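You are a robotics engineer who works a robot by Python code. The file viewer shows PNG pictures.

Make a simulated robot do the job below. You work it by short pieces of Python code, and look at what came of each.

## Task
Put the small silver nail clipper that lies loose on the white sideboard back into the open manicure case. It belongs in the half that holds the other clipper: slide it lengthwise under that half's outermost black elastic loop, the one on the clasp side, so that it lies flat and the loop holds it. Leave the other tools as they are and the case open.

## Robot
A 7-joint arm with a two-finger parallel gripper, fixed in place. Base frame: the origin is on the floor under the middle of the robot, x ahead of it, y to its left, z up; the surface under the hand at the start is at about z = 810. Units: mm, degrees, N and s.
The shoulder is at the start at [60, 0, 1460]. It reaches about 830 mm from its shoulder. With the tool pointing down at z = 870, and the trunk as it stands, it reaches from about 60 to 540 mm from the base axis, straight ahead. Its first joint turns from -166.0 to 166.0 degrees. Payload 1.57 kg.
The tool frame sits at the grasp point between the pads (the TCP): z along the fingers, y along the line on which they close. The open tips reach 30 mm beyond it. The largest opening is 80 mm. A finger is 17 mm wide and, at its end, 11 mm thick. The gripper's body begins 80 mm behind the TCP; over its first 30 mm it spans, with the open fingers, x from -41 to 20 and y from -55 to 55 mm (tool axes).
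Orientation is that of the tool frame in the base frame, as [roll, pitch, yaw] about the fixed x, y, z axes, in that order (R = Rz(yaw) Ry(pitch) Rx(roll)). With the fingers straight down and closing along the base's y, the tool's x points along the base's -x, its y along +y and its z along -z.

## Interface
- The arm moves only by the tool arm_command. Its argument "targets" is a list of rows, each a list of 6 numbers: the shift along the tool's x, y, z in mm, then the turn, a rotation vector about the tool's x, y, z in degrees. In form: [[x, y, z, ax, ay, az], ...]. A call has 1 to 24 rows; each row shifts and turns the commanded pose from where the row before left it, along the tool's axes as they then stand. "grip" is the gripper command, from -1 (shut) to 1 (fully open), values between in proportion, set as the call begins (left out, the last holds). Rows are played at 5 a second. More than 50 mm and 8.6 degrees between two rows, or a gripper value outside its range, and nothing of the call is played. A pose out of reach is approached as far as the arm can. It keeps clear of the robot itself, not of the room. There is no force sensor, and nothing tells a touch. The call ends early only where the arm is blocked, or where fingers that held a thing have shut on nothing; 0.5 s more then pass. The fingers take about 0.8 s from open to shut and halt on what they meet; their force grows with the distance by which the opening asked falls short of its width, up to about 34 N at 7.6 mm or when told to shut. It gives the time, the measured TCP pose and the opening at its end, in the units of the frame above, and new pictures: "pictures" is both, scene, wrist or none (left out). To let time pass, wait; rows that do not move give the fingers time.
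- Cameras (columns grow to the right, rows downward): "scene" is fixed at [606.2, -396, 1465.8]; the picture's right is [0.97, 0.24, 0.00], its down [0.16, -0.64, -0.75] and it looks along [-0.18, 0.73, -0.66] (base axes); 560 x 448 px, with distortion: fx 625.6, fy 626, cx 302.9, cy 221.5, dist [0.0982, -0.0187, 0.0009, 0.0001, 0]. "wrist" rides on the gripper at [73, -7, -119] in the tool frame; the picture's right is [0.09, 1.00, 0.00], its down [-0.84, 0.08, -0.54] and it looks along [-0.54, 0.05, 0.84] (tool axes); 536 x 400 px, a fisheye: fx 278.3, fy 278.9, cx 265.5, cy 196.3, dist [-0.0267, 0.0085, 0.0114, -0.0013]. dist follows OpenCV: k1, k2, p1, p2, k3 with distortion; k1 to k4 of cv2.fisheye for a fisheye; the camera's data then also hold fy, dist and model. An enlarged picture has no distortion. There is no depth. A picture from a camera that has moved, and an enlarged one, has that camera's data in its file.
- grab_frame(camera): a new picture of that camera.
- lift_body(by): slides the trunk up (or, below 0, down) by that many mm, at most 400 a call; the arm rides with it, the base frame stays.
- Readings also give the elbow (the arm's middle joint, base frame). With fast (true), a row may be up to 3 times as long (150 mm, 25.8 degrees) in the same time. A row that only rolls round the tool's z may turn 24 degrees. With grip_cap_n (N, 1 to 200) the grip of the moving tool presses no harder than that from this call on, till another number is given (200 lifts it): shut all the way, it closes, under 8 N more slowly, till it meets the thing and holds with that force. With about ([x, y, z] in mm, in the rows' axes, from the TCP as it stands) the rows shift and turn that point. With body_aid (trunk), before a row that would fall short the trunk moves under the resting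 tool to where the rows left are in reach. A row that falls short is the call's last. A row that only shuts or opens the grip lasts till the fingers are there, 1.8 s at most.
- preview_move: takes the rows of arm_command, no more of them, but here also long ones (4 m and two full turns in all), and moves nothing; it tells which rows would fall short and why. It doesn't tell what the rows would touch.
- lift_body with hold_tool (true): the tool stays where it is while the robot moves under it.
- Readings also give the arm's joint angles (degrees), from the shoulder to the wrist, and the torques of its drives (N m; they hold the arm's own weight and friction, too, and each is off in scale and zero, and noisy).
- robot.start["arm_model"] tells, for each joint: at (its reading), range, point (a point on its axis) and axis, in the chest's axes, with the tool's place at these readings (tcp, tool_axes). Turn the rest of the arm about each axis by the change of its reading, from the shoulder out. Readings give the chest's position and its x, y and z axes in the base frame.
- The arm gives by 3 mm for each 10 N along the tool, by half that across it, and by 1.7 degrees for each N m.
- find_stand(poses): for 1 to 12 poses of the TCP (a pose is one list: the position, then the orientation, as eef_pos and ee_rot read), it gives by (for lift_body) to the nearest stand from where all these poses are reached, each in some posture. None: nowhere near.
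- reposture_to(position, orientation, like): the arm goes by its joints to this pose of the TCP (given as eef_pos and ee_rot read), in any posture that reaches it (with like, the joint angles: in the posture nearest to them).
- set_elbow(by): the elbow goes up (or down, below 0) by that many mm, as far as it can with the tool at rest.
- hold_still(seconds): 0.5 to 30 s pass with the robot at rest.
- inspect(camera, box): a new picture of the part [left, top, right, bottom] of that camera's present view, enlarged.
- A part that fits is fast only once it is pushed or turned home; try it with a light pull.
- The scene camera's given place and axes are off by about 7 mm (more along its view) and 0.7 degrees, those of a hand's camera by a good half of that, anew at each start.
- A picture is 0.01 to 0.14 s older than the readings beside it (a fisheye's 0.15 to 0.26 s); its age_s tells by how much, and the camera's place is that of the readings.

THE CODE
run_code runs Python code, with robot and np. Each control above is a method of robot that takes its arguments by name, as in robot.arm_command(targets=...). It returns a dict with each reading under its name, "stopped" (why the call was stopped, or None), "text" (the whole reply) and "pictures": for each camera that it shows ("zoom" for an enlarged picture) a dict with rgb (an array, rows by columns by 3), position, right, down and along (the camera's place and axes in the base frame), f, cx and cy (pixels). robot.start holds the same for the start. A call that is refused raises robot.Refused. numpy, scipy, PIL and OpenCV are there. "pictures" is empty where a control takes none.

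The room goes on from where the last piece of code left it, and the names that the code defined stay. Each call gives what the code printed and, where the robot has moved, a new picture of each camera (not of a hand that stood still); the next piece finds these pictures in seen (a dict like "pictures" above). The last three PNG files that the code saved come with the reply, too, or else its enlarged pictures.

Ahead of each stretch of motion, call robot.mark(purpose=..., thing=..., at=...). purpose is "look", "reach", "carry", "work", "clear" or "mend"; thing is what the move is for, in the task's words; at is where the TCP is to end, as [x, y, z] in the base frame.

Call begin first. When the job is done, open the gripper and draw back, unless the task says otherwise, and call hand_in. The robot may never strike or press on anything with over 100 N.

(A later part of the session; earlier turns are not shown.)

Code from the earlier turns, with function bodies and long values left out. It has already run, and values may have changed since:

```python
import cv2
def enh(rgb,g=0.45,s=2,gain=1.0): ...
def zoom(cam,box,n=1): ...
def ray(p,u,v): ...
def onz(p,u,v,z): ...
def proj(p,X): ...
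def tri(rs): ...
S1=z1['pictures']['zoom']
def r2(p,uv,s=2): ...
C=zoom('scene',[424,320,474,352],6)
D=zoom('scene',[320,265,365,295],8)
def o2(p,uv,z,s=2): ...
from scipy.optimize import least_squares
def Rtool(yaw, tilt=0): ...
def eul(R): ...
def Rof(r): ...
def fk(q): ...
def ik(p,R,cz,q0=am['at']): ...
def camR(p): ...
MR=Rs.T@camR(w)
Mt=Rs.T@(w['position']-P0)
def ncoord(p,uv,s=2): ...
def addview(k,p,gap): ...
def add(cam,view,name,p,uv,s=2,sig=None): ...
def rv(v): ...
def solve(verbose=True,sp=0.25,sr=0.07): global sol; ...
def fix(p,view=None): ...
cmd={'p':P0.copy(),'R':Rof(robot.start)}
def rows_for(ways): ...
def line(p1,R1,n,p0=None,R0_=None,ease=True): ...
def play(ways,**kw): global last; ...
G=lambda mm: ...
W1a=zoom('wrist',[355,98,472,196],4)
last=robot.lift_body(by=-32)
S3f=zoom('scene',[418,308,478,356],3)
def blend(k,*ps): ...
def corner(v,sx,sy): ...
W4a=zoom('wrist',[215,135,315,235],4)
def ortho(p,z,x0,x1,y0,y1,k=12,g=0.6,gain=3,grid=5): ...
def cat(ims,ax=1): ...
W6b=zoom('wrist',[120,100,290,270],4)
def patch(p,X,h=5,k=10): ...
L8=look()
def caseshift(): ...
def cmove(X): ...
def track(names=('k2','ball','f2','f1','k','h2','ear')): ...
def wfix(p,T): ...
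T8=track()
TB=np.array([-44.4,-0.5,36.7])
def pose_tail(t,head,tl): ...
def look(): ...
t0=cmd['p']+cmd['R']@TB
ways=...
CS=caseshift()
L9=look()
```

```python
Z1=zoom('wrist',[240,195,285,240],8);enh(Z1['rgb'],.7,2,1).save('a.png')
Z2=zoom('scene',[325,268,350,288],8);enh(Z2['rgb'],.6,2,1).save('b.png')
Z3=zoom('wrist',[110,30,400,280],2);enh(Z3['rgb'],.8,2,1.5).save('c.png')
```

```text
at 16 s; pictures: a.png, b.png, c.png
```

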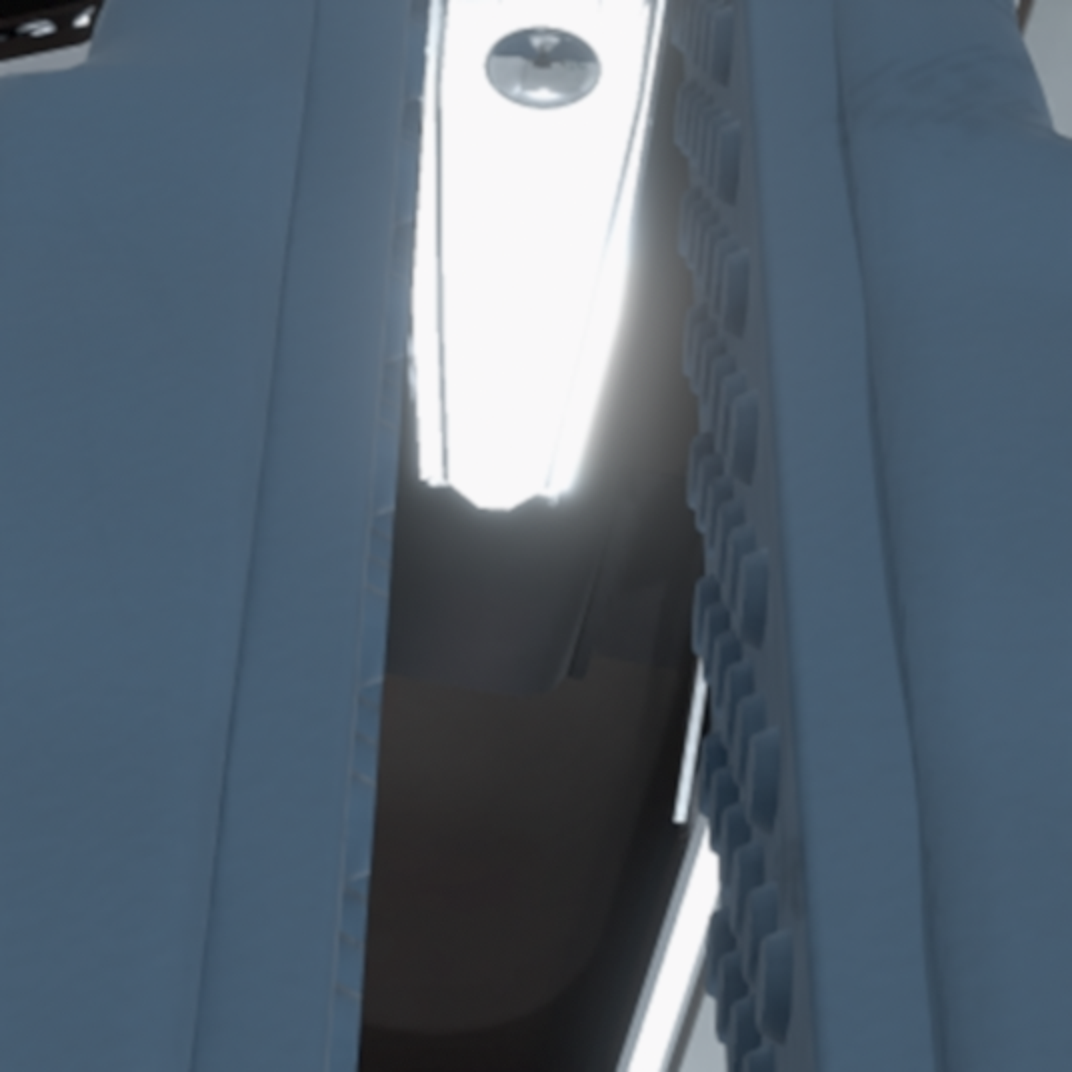

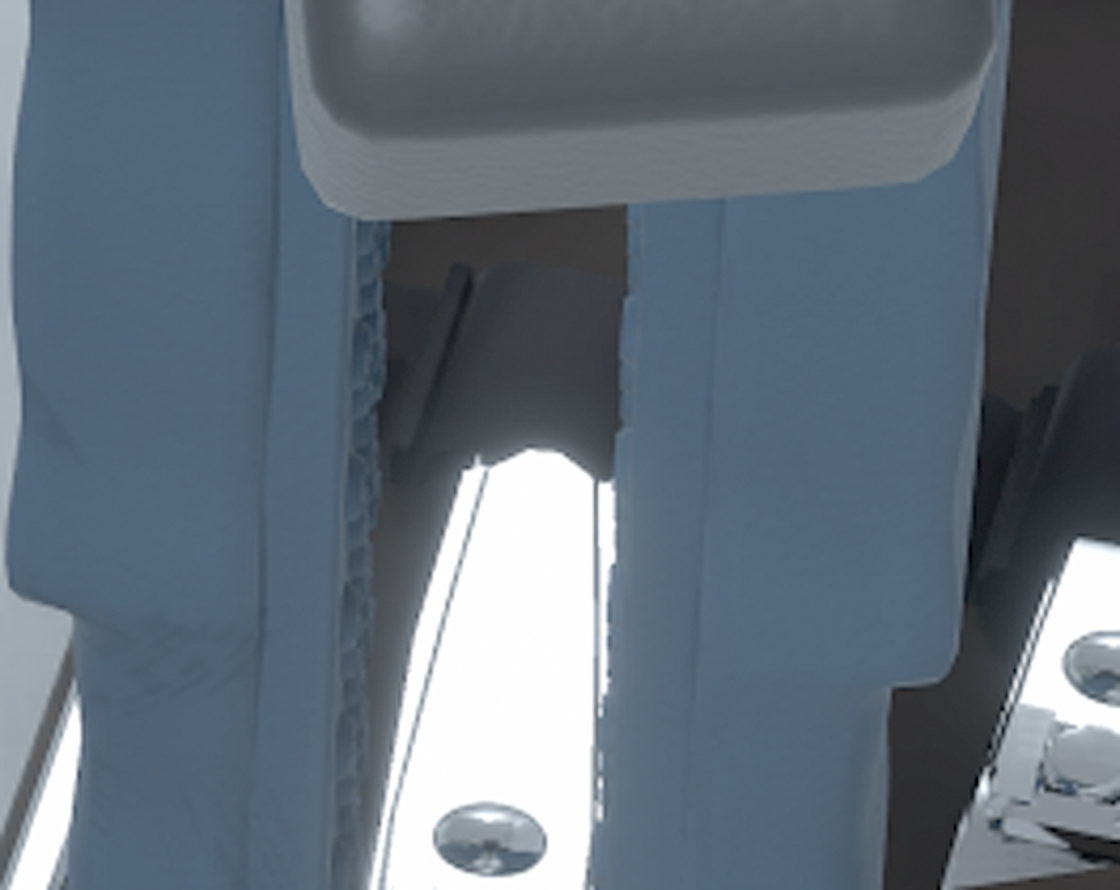

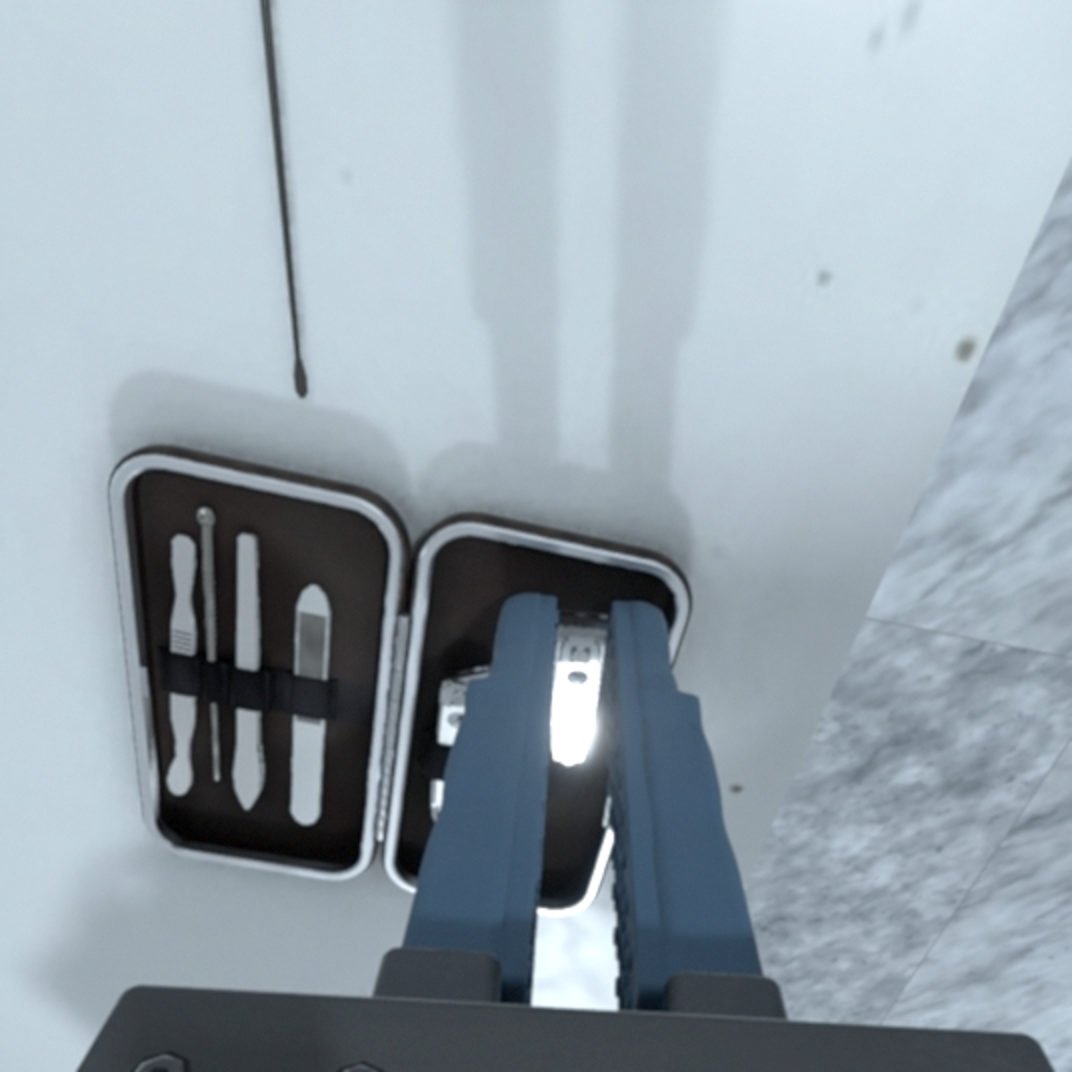

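```python
def pnp(p,O,Rt=None,tt=None,sr=1.5,st=.8):
    if Rt is None: Rt=camR(p)@MR.T;tt=(p['position']-Rt@Mt+np.array(last['eef_pos']))/2
    def res(x):
        R=Rt@rv(x[:3]/1000);t=tt+x[3:];r=[]
        for cam,X,c,sg in O:
            e=(R@sol['MR']).T@(X-t-R@sol['Mt']) if cam=='w' else sol['SR'].T@(t+R@X-sol['St'])
            r+=list((e/np.linalg.norm(e)-c)/sg)
        return np.r_[r,x[:3]/sr,x[3:]/st]
    s=least_squares(res,np.zeros(6),loss='soft_l1');R=Rt@rv(s.x[:3]/1000);t=tt+s.x[3:]
    print('pnp',s.x,[round(float(np.linalg.norm(s.fun[3*i:3*i+3])),1) for i in range(len(O))]);print('tcp',t,eul(R),'tail',t+R@TB);return R,t
Fc=lambda sy,gap:np.array([sol['fw'],sy*(gap/2+1+sol['fg']),30])
O=[('w',sol['X'][n],ncoord(Z3,uv),.001) for n,uv in {'ear':(303,397),'spot2':(346,176),'spot3':(966,349),'spot4':(824,277)}.items()]+[('w',sol['X']['spot'],ncoord(L9[0],(995,814)),.001)]
O+=[('s',Fc(1,10.3),ncoord(L9[1],(441,706)),.0002),('s',Fc(-1,10.3),ncoord(L9[1],(574,719)),.0002)]
T9=pnp(Z3,O)
Zc=zoom('scene',[305,240,430,340],2);Zw=zoom('wrist',[110,90,300,275],3)
def match(q,ref,X0,X,h=4):
    m=cv2.matchTemplate(patch(q,X,h+5),patch(ref,X0,h),cv2.TM_CCOEFF_NORMED);_,sc,_,(i,j)=cv2.minMaxLoc(m)
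    Y=X+[i/10-5,j/10-5,0];d=Y-q['position'];return (q['position'],d/np.linalg.norm(d)),sc,Y
for n in ('k2','ball','f2','f1','k','h2','h1'):
    X0=sol['X'][n];a=match(fix(Zc),fix(S1),X0,cmove(X0));b=match(wfix(Zw,T9),fix(W6b,6),X0,cmove(X0));X,e=tri([a[0],b[0]]);print(n,X0,X-X0,np.array(e),a[2]-X0,b[2]-X0)
print('rib',tri([r2(fix(Z2),(461,265)),r2(wfix(Z1,T9),(576,679))]),sol['X']['r1f'])
print('dimple',tri([r2(fix(L9[1]),(837,452)),r2(wfix(L9[0],T9),(65,584))]),sol['X']['dimple'])
print('lever tip',tri([r2(fix(C),(868,366)),r2(fix(W4a,4),(496,829))]),sol['X']['ctail'],sol['X']['chole'])
cat([ortho(fix(D),813,494,520,170,200,k=20,g=.7,gain=4,grid=2),ortho(fix(L8[2]),813,494,520,170,200,k=20,g=.7,gain=4,grid=2),ortho(fix(Z2),813,494,520,170,200,k=20,g=.7,gain=4,grid=2)]).save('a.png')
```

```text
pnp [ 0.38  0.   -0.47 -0.51 -1.49  1.23] [0.2, 1.7, 1.3, 0.5, 1.0, 2.2, 2.1]
tcp [514.56 141.85 850.63] [-179.99    1.1   -82.93] tail [509.51 186.66 814.78]
k2 [588.67 135.61 813.96] [-1.04  0.36  1.91] [0.26 0.26] [-1.25  1.67 -0.  ] [-0.15  1.47 -0.  ]
ball [596.98 133.61 814.61] [-1.23  0.26  1.6 ] [0.31 0.31] [-1.43  1.25 -0.  ] [-0.33  1.25 -0.  ]
f2 [574.14 144.16 814.49] [-0.62  0.84  1.83] [0.15 0.15] [-0.81  2.22 -0.  ] [-0.01  1.92 -0.  ]
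f1 [572.91 217.05 812.91] [1.91 2.15 0.01] [0.04 0.04] [ 1.9   2.21 -0.  ] [ 1.9   2.11 -0.  ]
k [587.36 212.25 816.14] [1.81 1.66 0.  ] [0. 0.] [ 1.81  1.66 -0.  ] [ 1.81  1.66 -0.  ]
h2 [553.24 143.89 820.48] [-0.61  1.59  1.09] [0.44 0.44] [-1.    2.13 -0.  ] [-0.1   2.53 -0.  ]
h1 [551.99 209.68 820.96] [ 1.74  2.85 -0.02] [0.07 0.07] [ 1.73  2.93 -0.  ] [ 1.73  2.73 -0.  ]
rib (array([504.97, 184.48, 824.95]), [0.054898378912352754, 0.054898378912250724]) [502.38 188.51 814.56]
dimple (array([538.33, 168.34, 824.34]), [0.1050788285150077, 0.10507882851505175]) [537.72 168.5  819.95]
lever tip (array([681.28, 133.09, 814.12]), [0.1949154160822464, 0.19491541608209623]) [688.75 136.52 812.19] [684.77 134.62 812.39]
at 16 s; pictures: a.png
```

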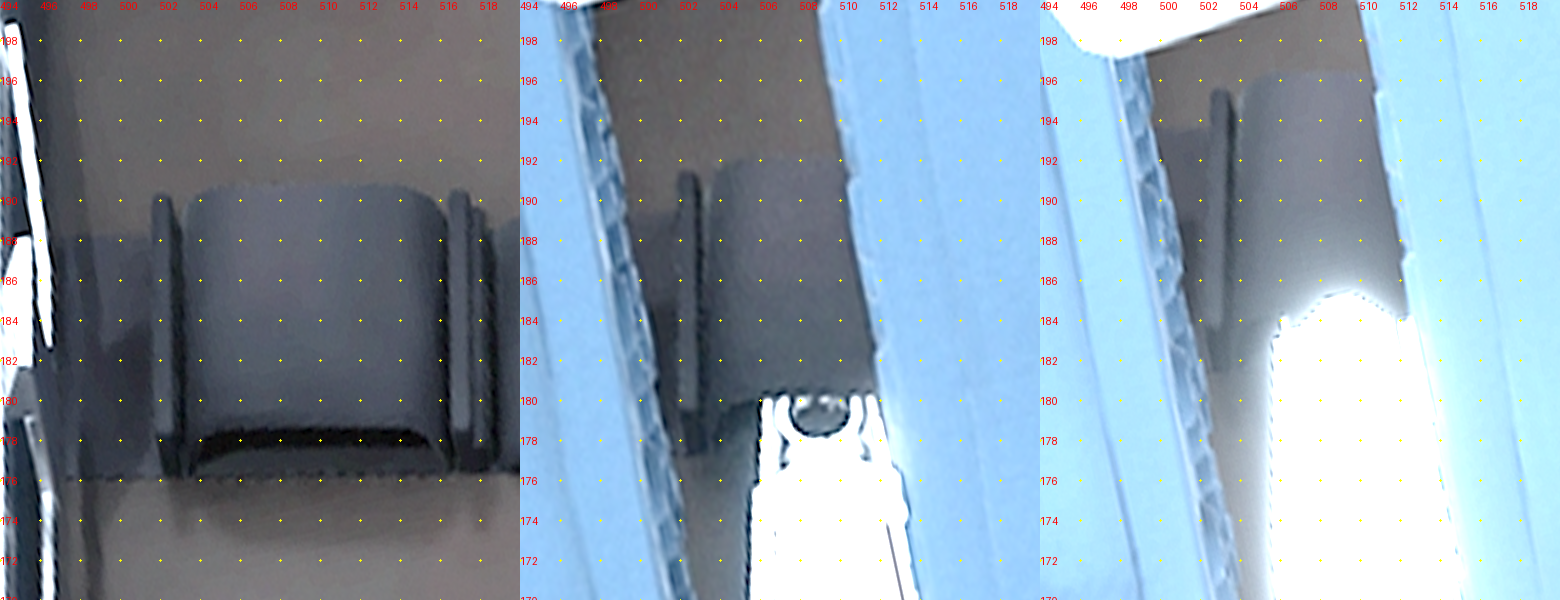

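```python
pf,Rf=pose_tail([510.9,186.8,812],95,-3.8);pf[2]=846.2;print(pf)
play(line(pf,Rf,5))
TW=Z3;TWq=wfix(Z3,T9)
def track():
    p=zoom('wrist',[110,20,400,280],2);q=fix(p);O=[]
    for n in ('ear','spot2','spot3','spot4','spot'):
        X=sol['X'][n];(o,d),sc,Y=match(q,TWq,X,X)
        if sc>.7: O.append(('w',X,np.stack([q['right'],q['down'],q['along']])@d,.0006))
        else: print('lost',n,sc)
    return pnp(p,O)
CS=caseshift();T10=track();L10=look()
```

```text
[514.48 140.2  846.2 ]
time: 17.2
eef_pos: [513.0, 142.7, 844.5]
ee_rot: [179.8, 3.5, -85.0]
finger_gap: 10.3
joint angles: [7.4, 34.8, -36.0, 77.3, 23.9, -104.5, -64.9]
joint torques: [0.7, 7.51, 2.08, 2.41, -0.06, 0.11, 0.24]
elbow: [252.9, -8.3, 1013.6]
joints allow a turn about the tool's z of: [260.0, -120.0]
trunk travel left (down, up): [-623.0, 367.0]
chest position: [0.2, 0.8, 1247.5]
chest axes: [[1.0, 0.0, 0.0001], [0.0, 1.0, 0.0], [-0.0001, 0.0, 1.0]]
cmd [514.48 140.2  846.2 ] [-180.     3.8  -85. ] stopped None
case turned -2.500882208860625 loop shift [0.56 5.24] 6 0.14891464205588534
pnp [ 0.15  2.48 -6.41 -0.39 -0.4   0.62] [0.1, 1.4, 0.6, 0.2, 1.8]
tcp [513.39 142.35 845.79] [179.8    3.62 -84.56] tail [509.34 188.81 811.97]
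at 17 s; pictures: scene, wrist, a.png, b.png
```

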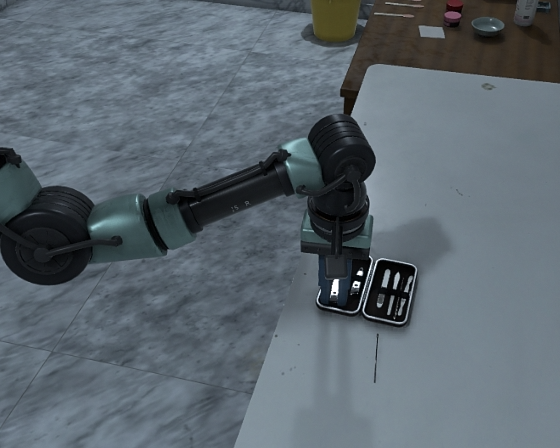

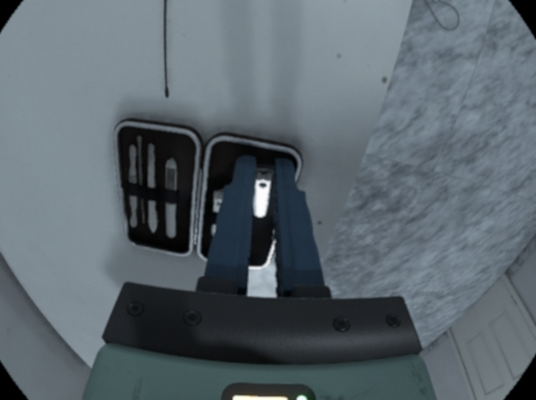

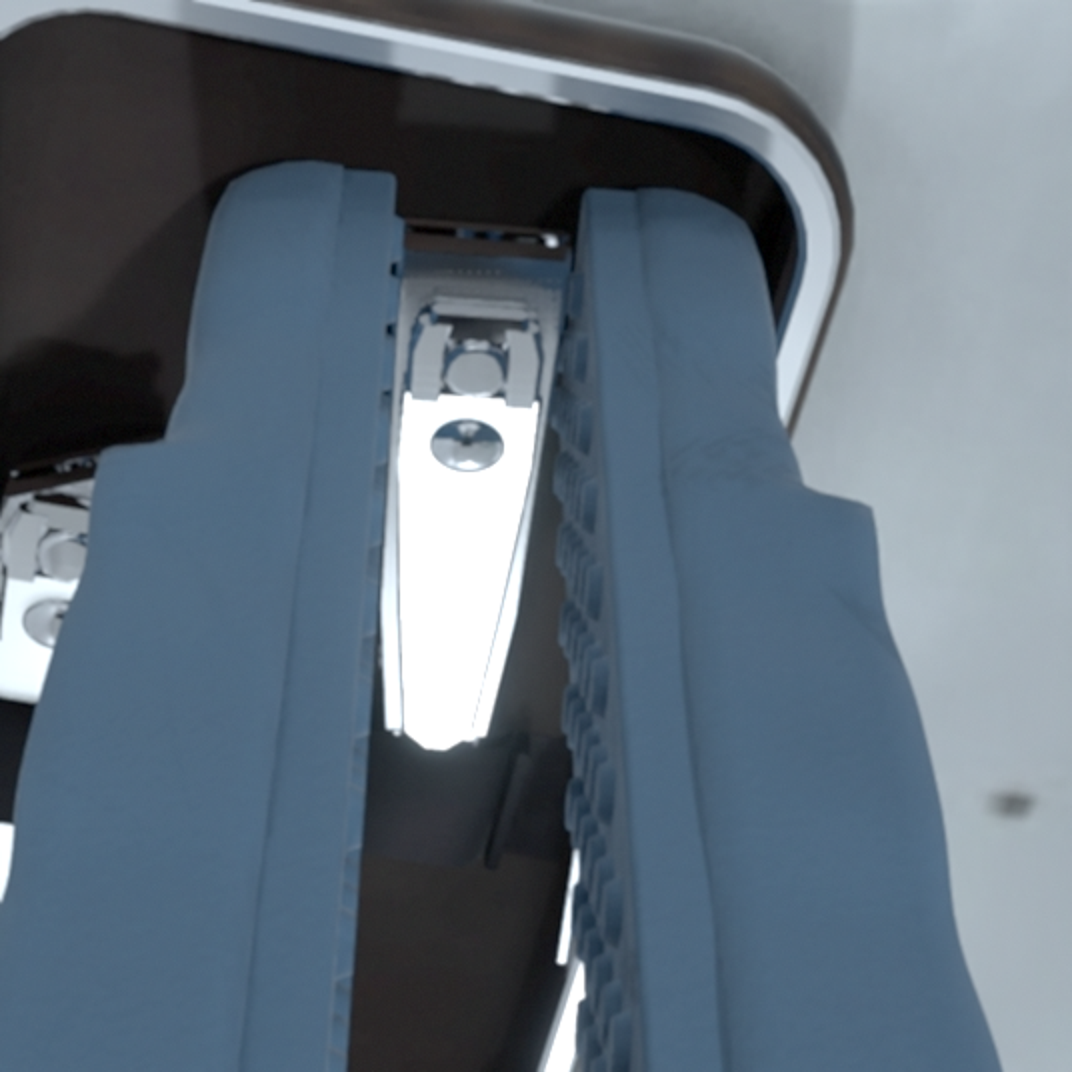

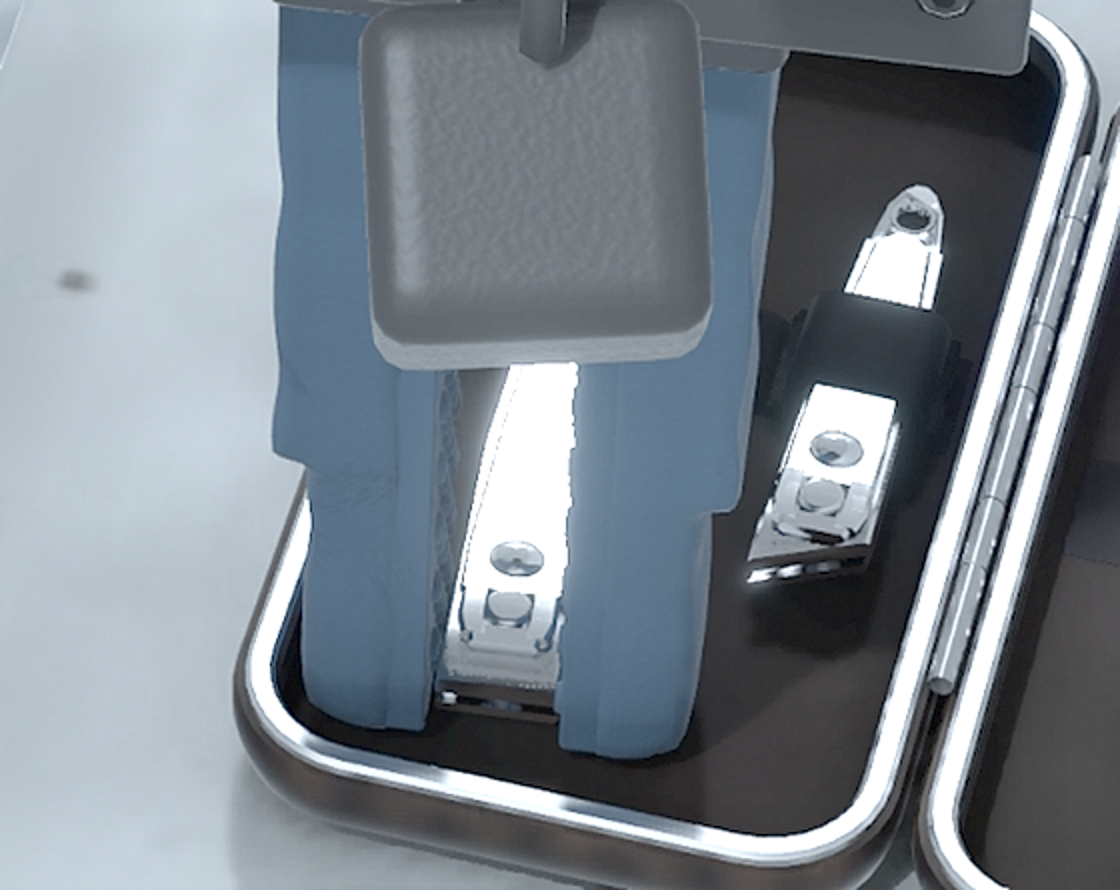

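```python
Z4=zoom('wrist',[240,195,285,240],10)
def crop(p,box,s,g=.6,gain=1): return enh(p['rgb'][box[1]:box[3],box[0]:box[2]],g,s,gain)
cat([crop(Z1,(180,190,360,370),4),crop(Z4,(180,190,360,370),4)]).save('a.png')
cat([crop(C,(340,150,520,270),5,1,1.7),crop(S3f,(320,195,500,315),5,1,1.7)],0).save('b.png')
cat([crop(W1a,(180,320,310,420),7,.7,1.7),crop(W1a,(230,235,360,335),7,.7,6)],0).save('c.png')
```

```text
at 17 s; pictures: a.png, b.png, c.png
```

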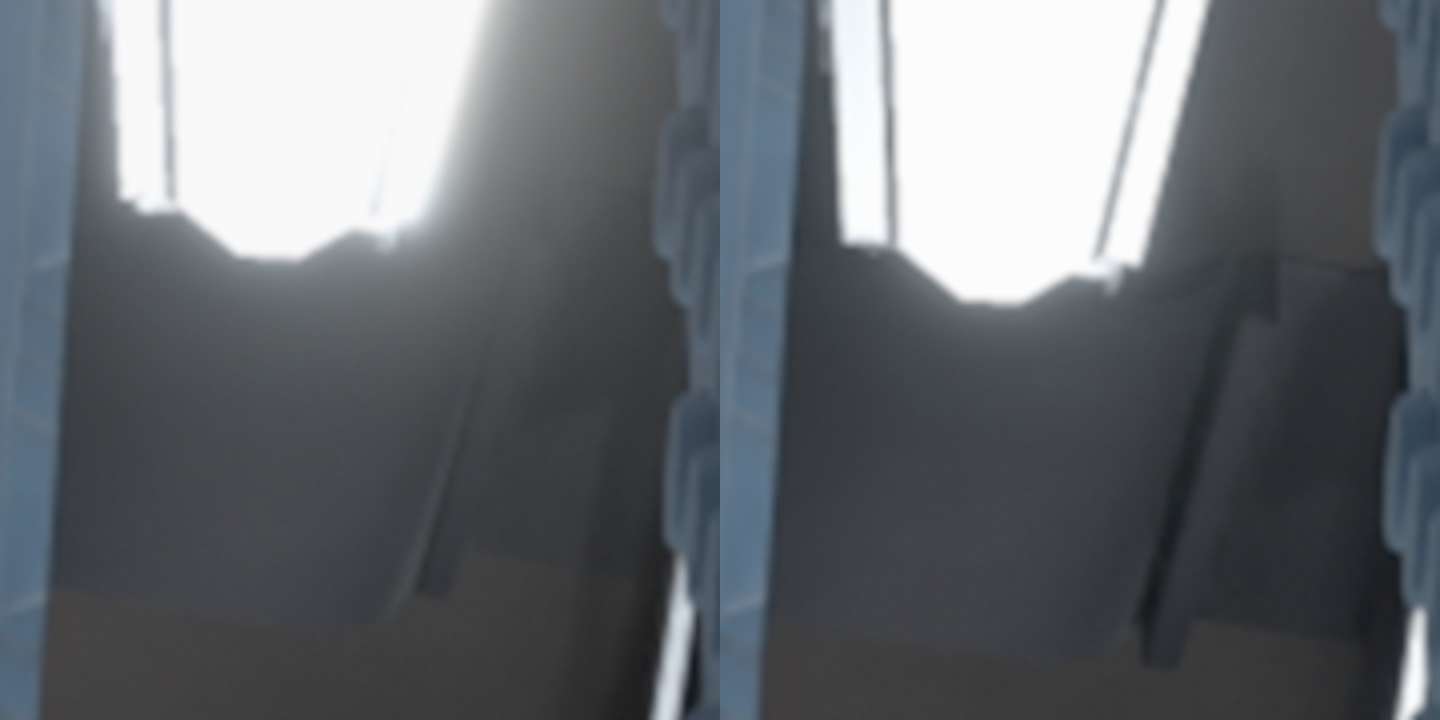

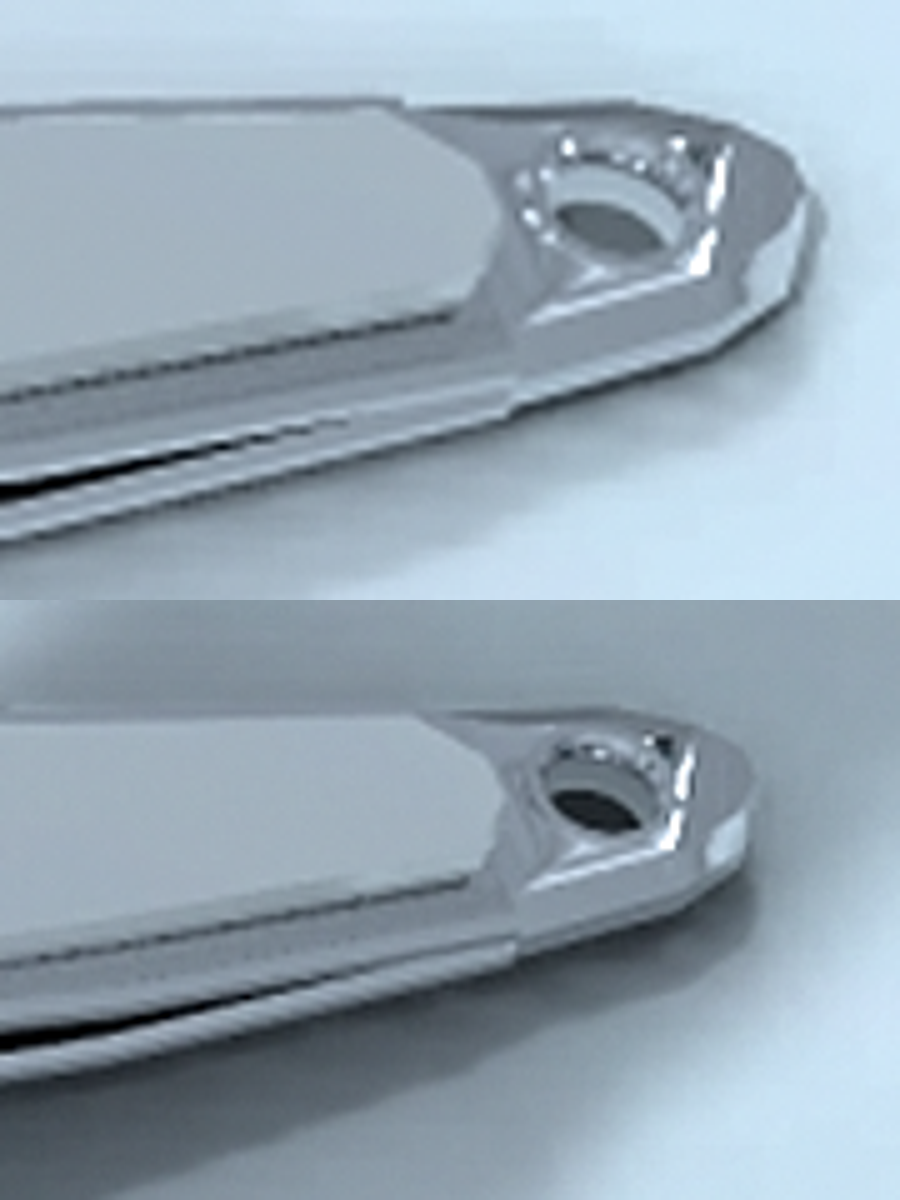

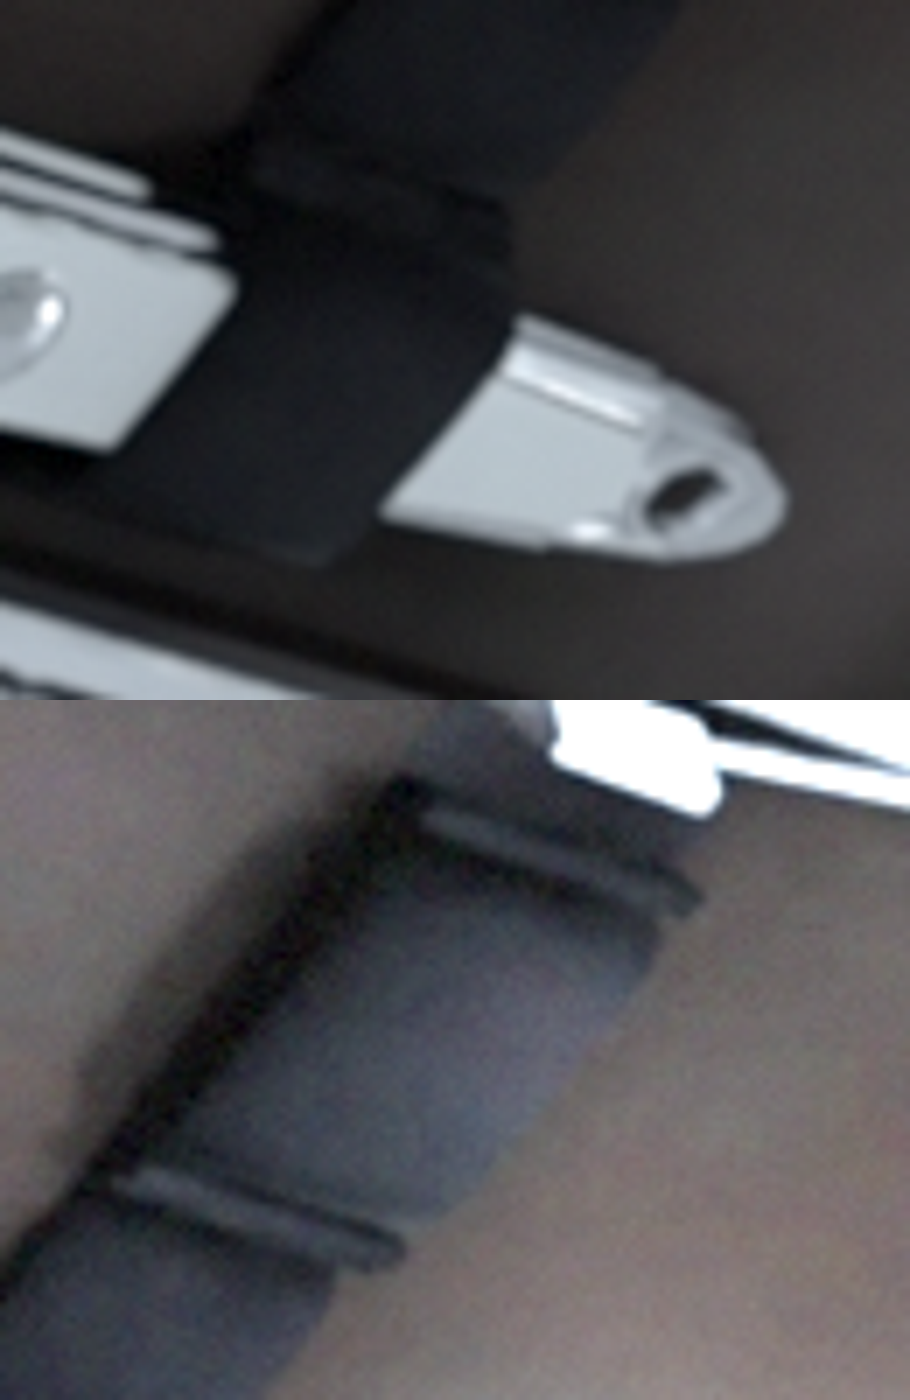

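```python
p0=cmd['p'].copy();fw=np.array([np.cos(np.radians(93)),np.sin(np.radians(93)),0])
ways=[(p0+fw*s+[0,0,dz],cmd['R']) for s,dz in ((0,-1.5),(0.3,-2.8),(1.5,-3),(3,-3),(4.5,-3),(6,-3))]
play(ways)
CS=caseshift();T11=track();L11=look()
Z5=zoom('wrist',[240,195,285,240],10)
cat([crop(Z4,(180,190,360,370),4),crop(Z5,(180,190,360,370),4)]).save('c.png')
```

```text
time: 18.8
eef_pos: [512.7, 145.6, 844.2]
ee_rot: [-179.9, 3.4, -85.2]
finger_gap: 10.3
joint angles: [6.8, 34.8, -36.1, 77.2, 23.5, -104.1, -64.2]
joint torques: [-3.12, 5.54, 0.04, 1.47, 0.82, 0.49, 0.2]
elbow: [253.1, -3.4, 1015.1]
joints allow a turn about the tool's z of: [260.0, -120.0]
trunk travel left (down, up): [-623.0, 367.0]
chest position: [-1.2, -0.5, 1247.8]
chest axes: [[1.0, 0.0, 0.0008], [0.0, 1.0, 0.0005], [-0.0008, -0.0005, 1.0]]
cmd [514.16 146.19 843.2 ] [-180.     3.8  -85. ] stopped None
case turned -2.6511582060576497 loop shift [0.75 8.5 ] 6 0.1327482053428355
pnp [-0.24 -0.04  0.74 -0.07 -0.98  0.57] [0.5, 0.3, 0.3, 0.5, 0.2]
tcp [513.4  144.9  845.22] [-179.95    3.55  -85.06] tail [509.93 191.36 811.35]
at 19 s; pictures: scene, wrist, a.png, b.png, c.png
```

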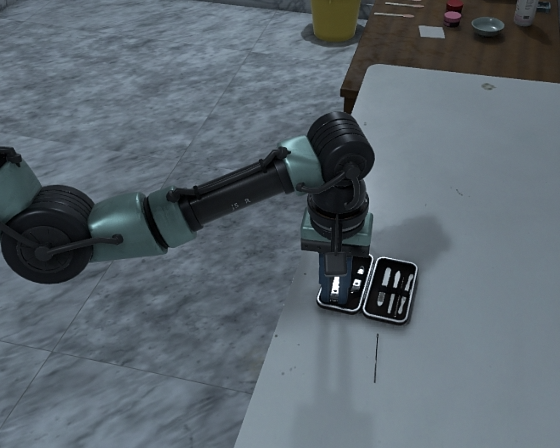

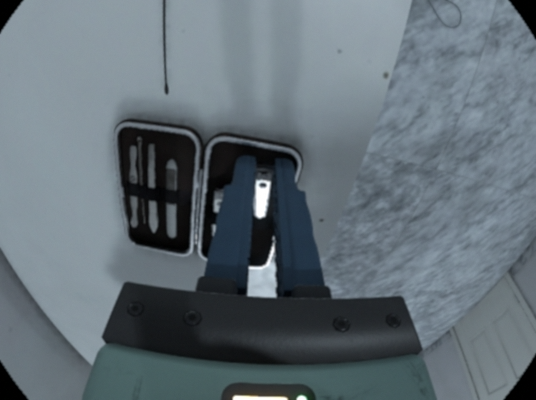

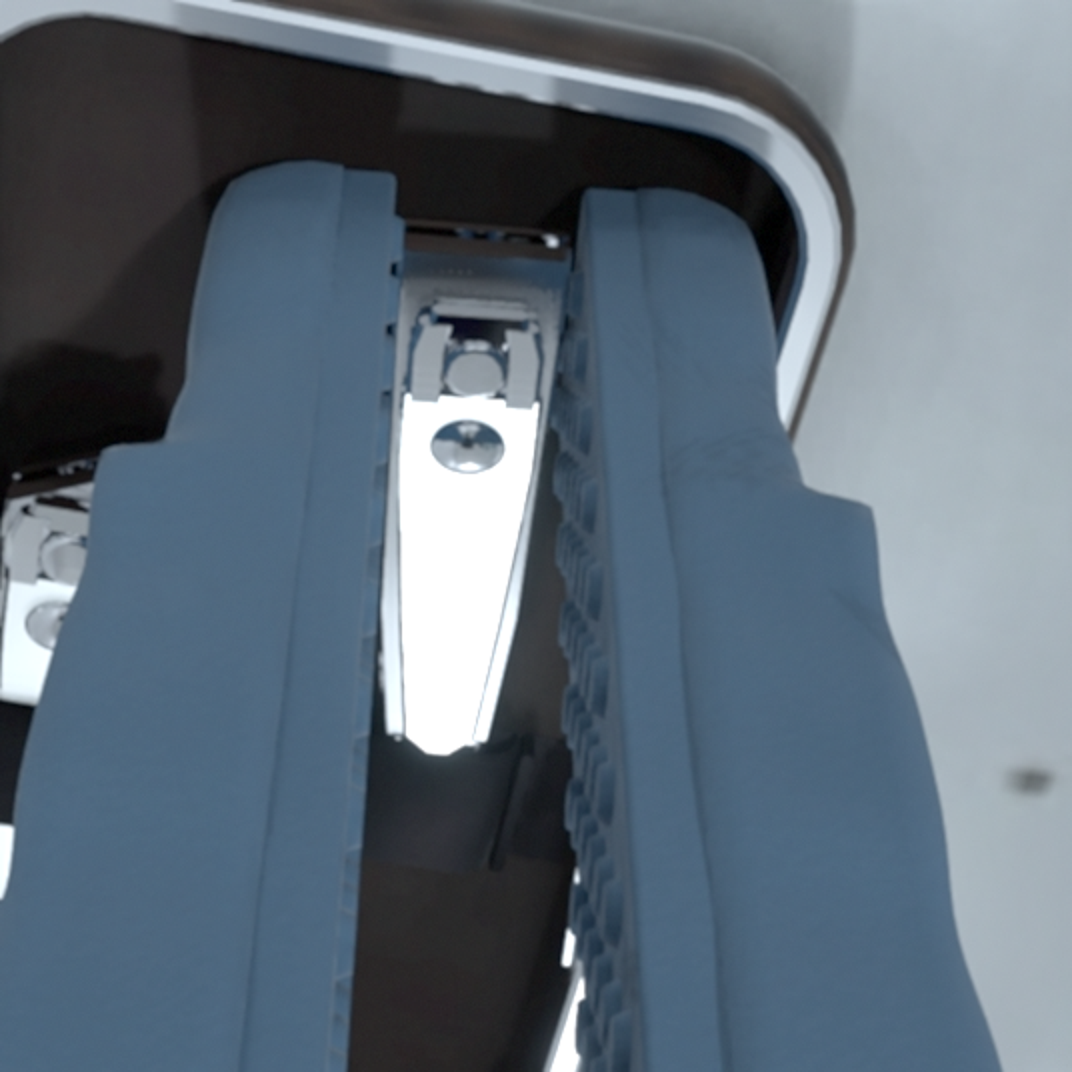

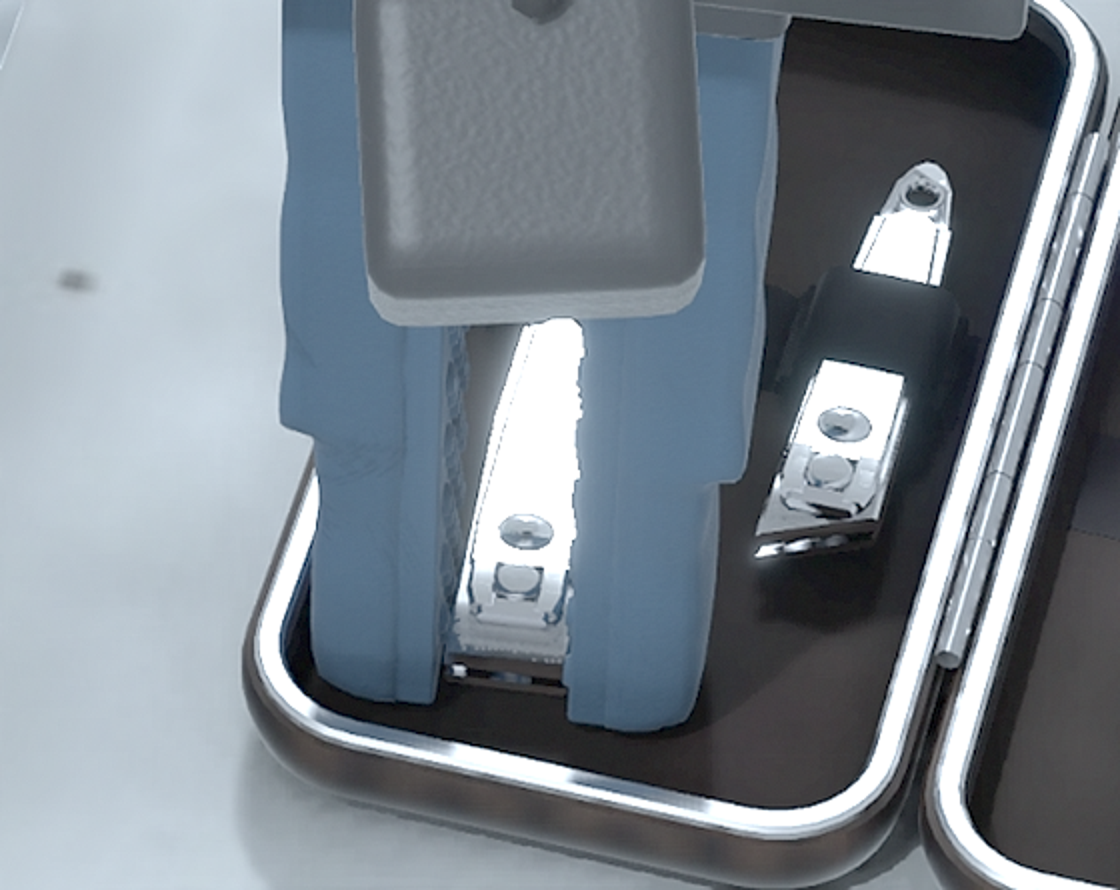

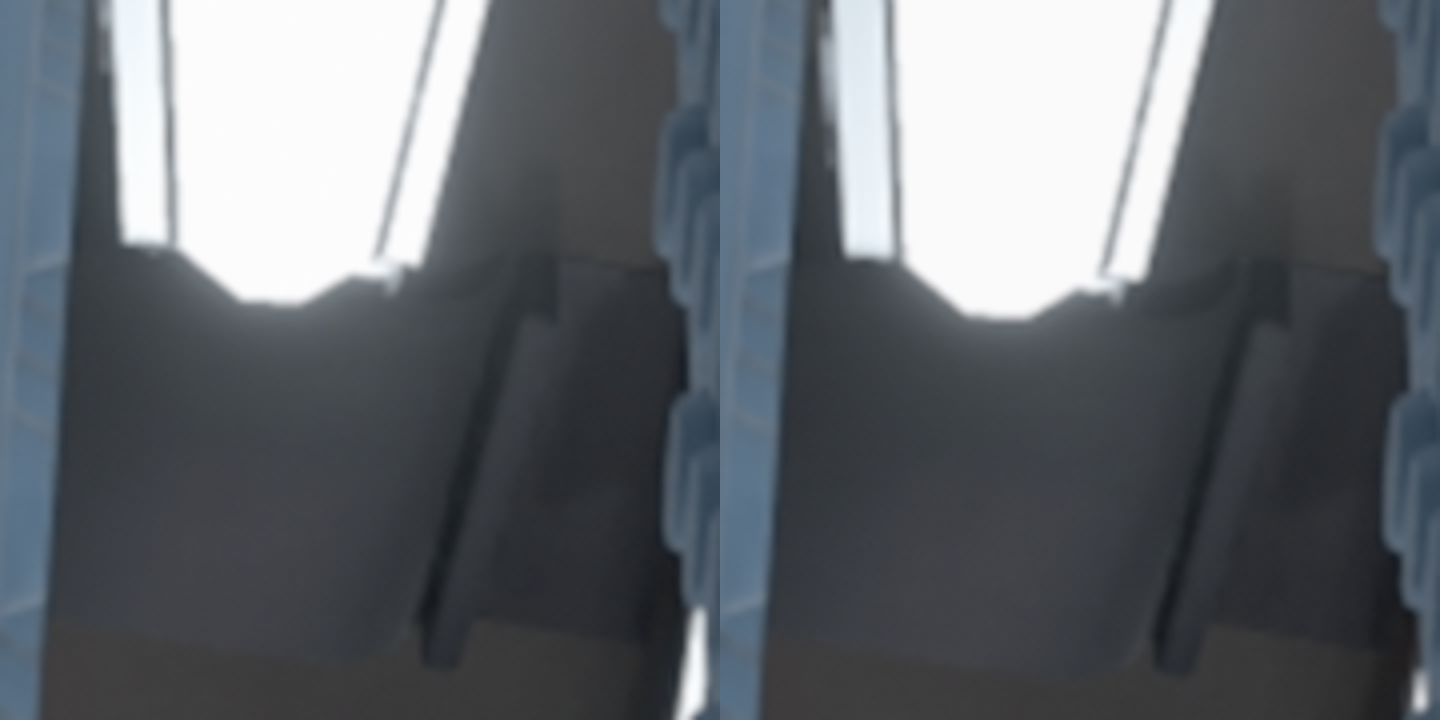

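```python
def force(r,base):
    q=np.array(r['joint angles']);J=[]
    f=lambda q:(lambda a:a[0]+32*a[1][:,2])(fk(q))
    for i in range(7):
        d=np.zeros(7);d[i]=.01;J.append((f(q+d)-f(q-d))/np.radians(.02)/1000)
    w=1/np.array([.6,.6,.25,.25,.07,.07,.05]);return np.linalg.lstsq(np.array(J)*w[:,None],(np.array(r['joint torques'])-base)*w,rcond=None)[0]
base=np.array([-.3,8.15,1.9,2.8,.02,-.02,.19]);print('force by arm',force(last,base))
HB=np.array([3.,0,32.])
def pose_head(h,head,tl):
    R=Rtool(head,tl);return np.array(h,float)-R@HB,R
h0=cmd['p']+cmd['R']@HB;print(h0)
ways=[pose_head(h0+d,95,tl) for d,tl in (([0,-1.5,.3],-3.8),([0,-3,.5],-4.5),([0,-3.5,.6],-6),([0,-3.5,.7],-7.7),([0,-3.5,.7],-9.3))]
robot.mark(purpose='mend',thing='nail clipper caught at the elastic loop',at=[float(x) for x in ways[-1][0]])
play(ways,grip=-1,grip_cap_n=30)
print('force by arm',force(last,base))
CS=caseshift();T12=track();L12=look()
Z6=zoom('wrist',[240,195,285,240],10)
cat([crop(Z5,(180,190,360,370),4),crop(Z6,(180,190,360,370),4)]).save('c.png')
```

```text
force by arm [-0.01  4.35 -7.29]
[514.24 145.32 811.07]
time: 20.2
eef_pos: [514.0, 141.6, 844.3]
ee_rot: [-179.8, 9.4, -85.1]
finger_gap: 10.4
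joint angles: [9.2, 33.0, -33.7, 78.7, 27.4, -102.6, -67.4]
joint torques: [1.12, 6.02, 1.48, 2.29, -0.18, -0.28, 0.13]
elbow: [243.2, -12.8, 1009.4]
joints allow a turn about the tool's z of: [260.0, -120.0]
trunk travel left (down, up): [-623.0, 367.0]
chest position: [-0.3, 0.3, 1247.0]
chest axes: [[1.0, 0.0, 0.0003], [0.0, 1.0, -0.0001], [-0.0003, 0.0001, 1.0]]
cmd [514.43 139.62 843.84] [180.    9.3 -85. ] stopped None
force by arm [-0.59 -0.83 -2.19]
case turned -2.539525688101224 loop shift [0.56 8.32] 6 0.13299623912394054
pnp [ 0.25  9.6   1.69 -0.43  0.6   0.88] [0.3, 0.4, 0.9, 1.0, 2.2]
tcp [513.5  142.4  845.39] [-179.88    9.19  -84.9 ] tail [509.65 191.95 816.25]
at 20 s; pictures: scene, wrist, a.png, b.png, c.png
```

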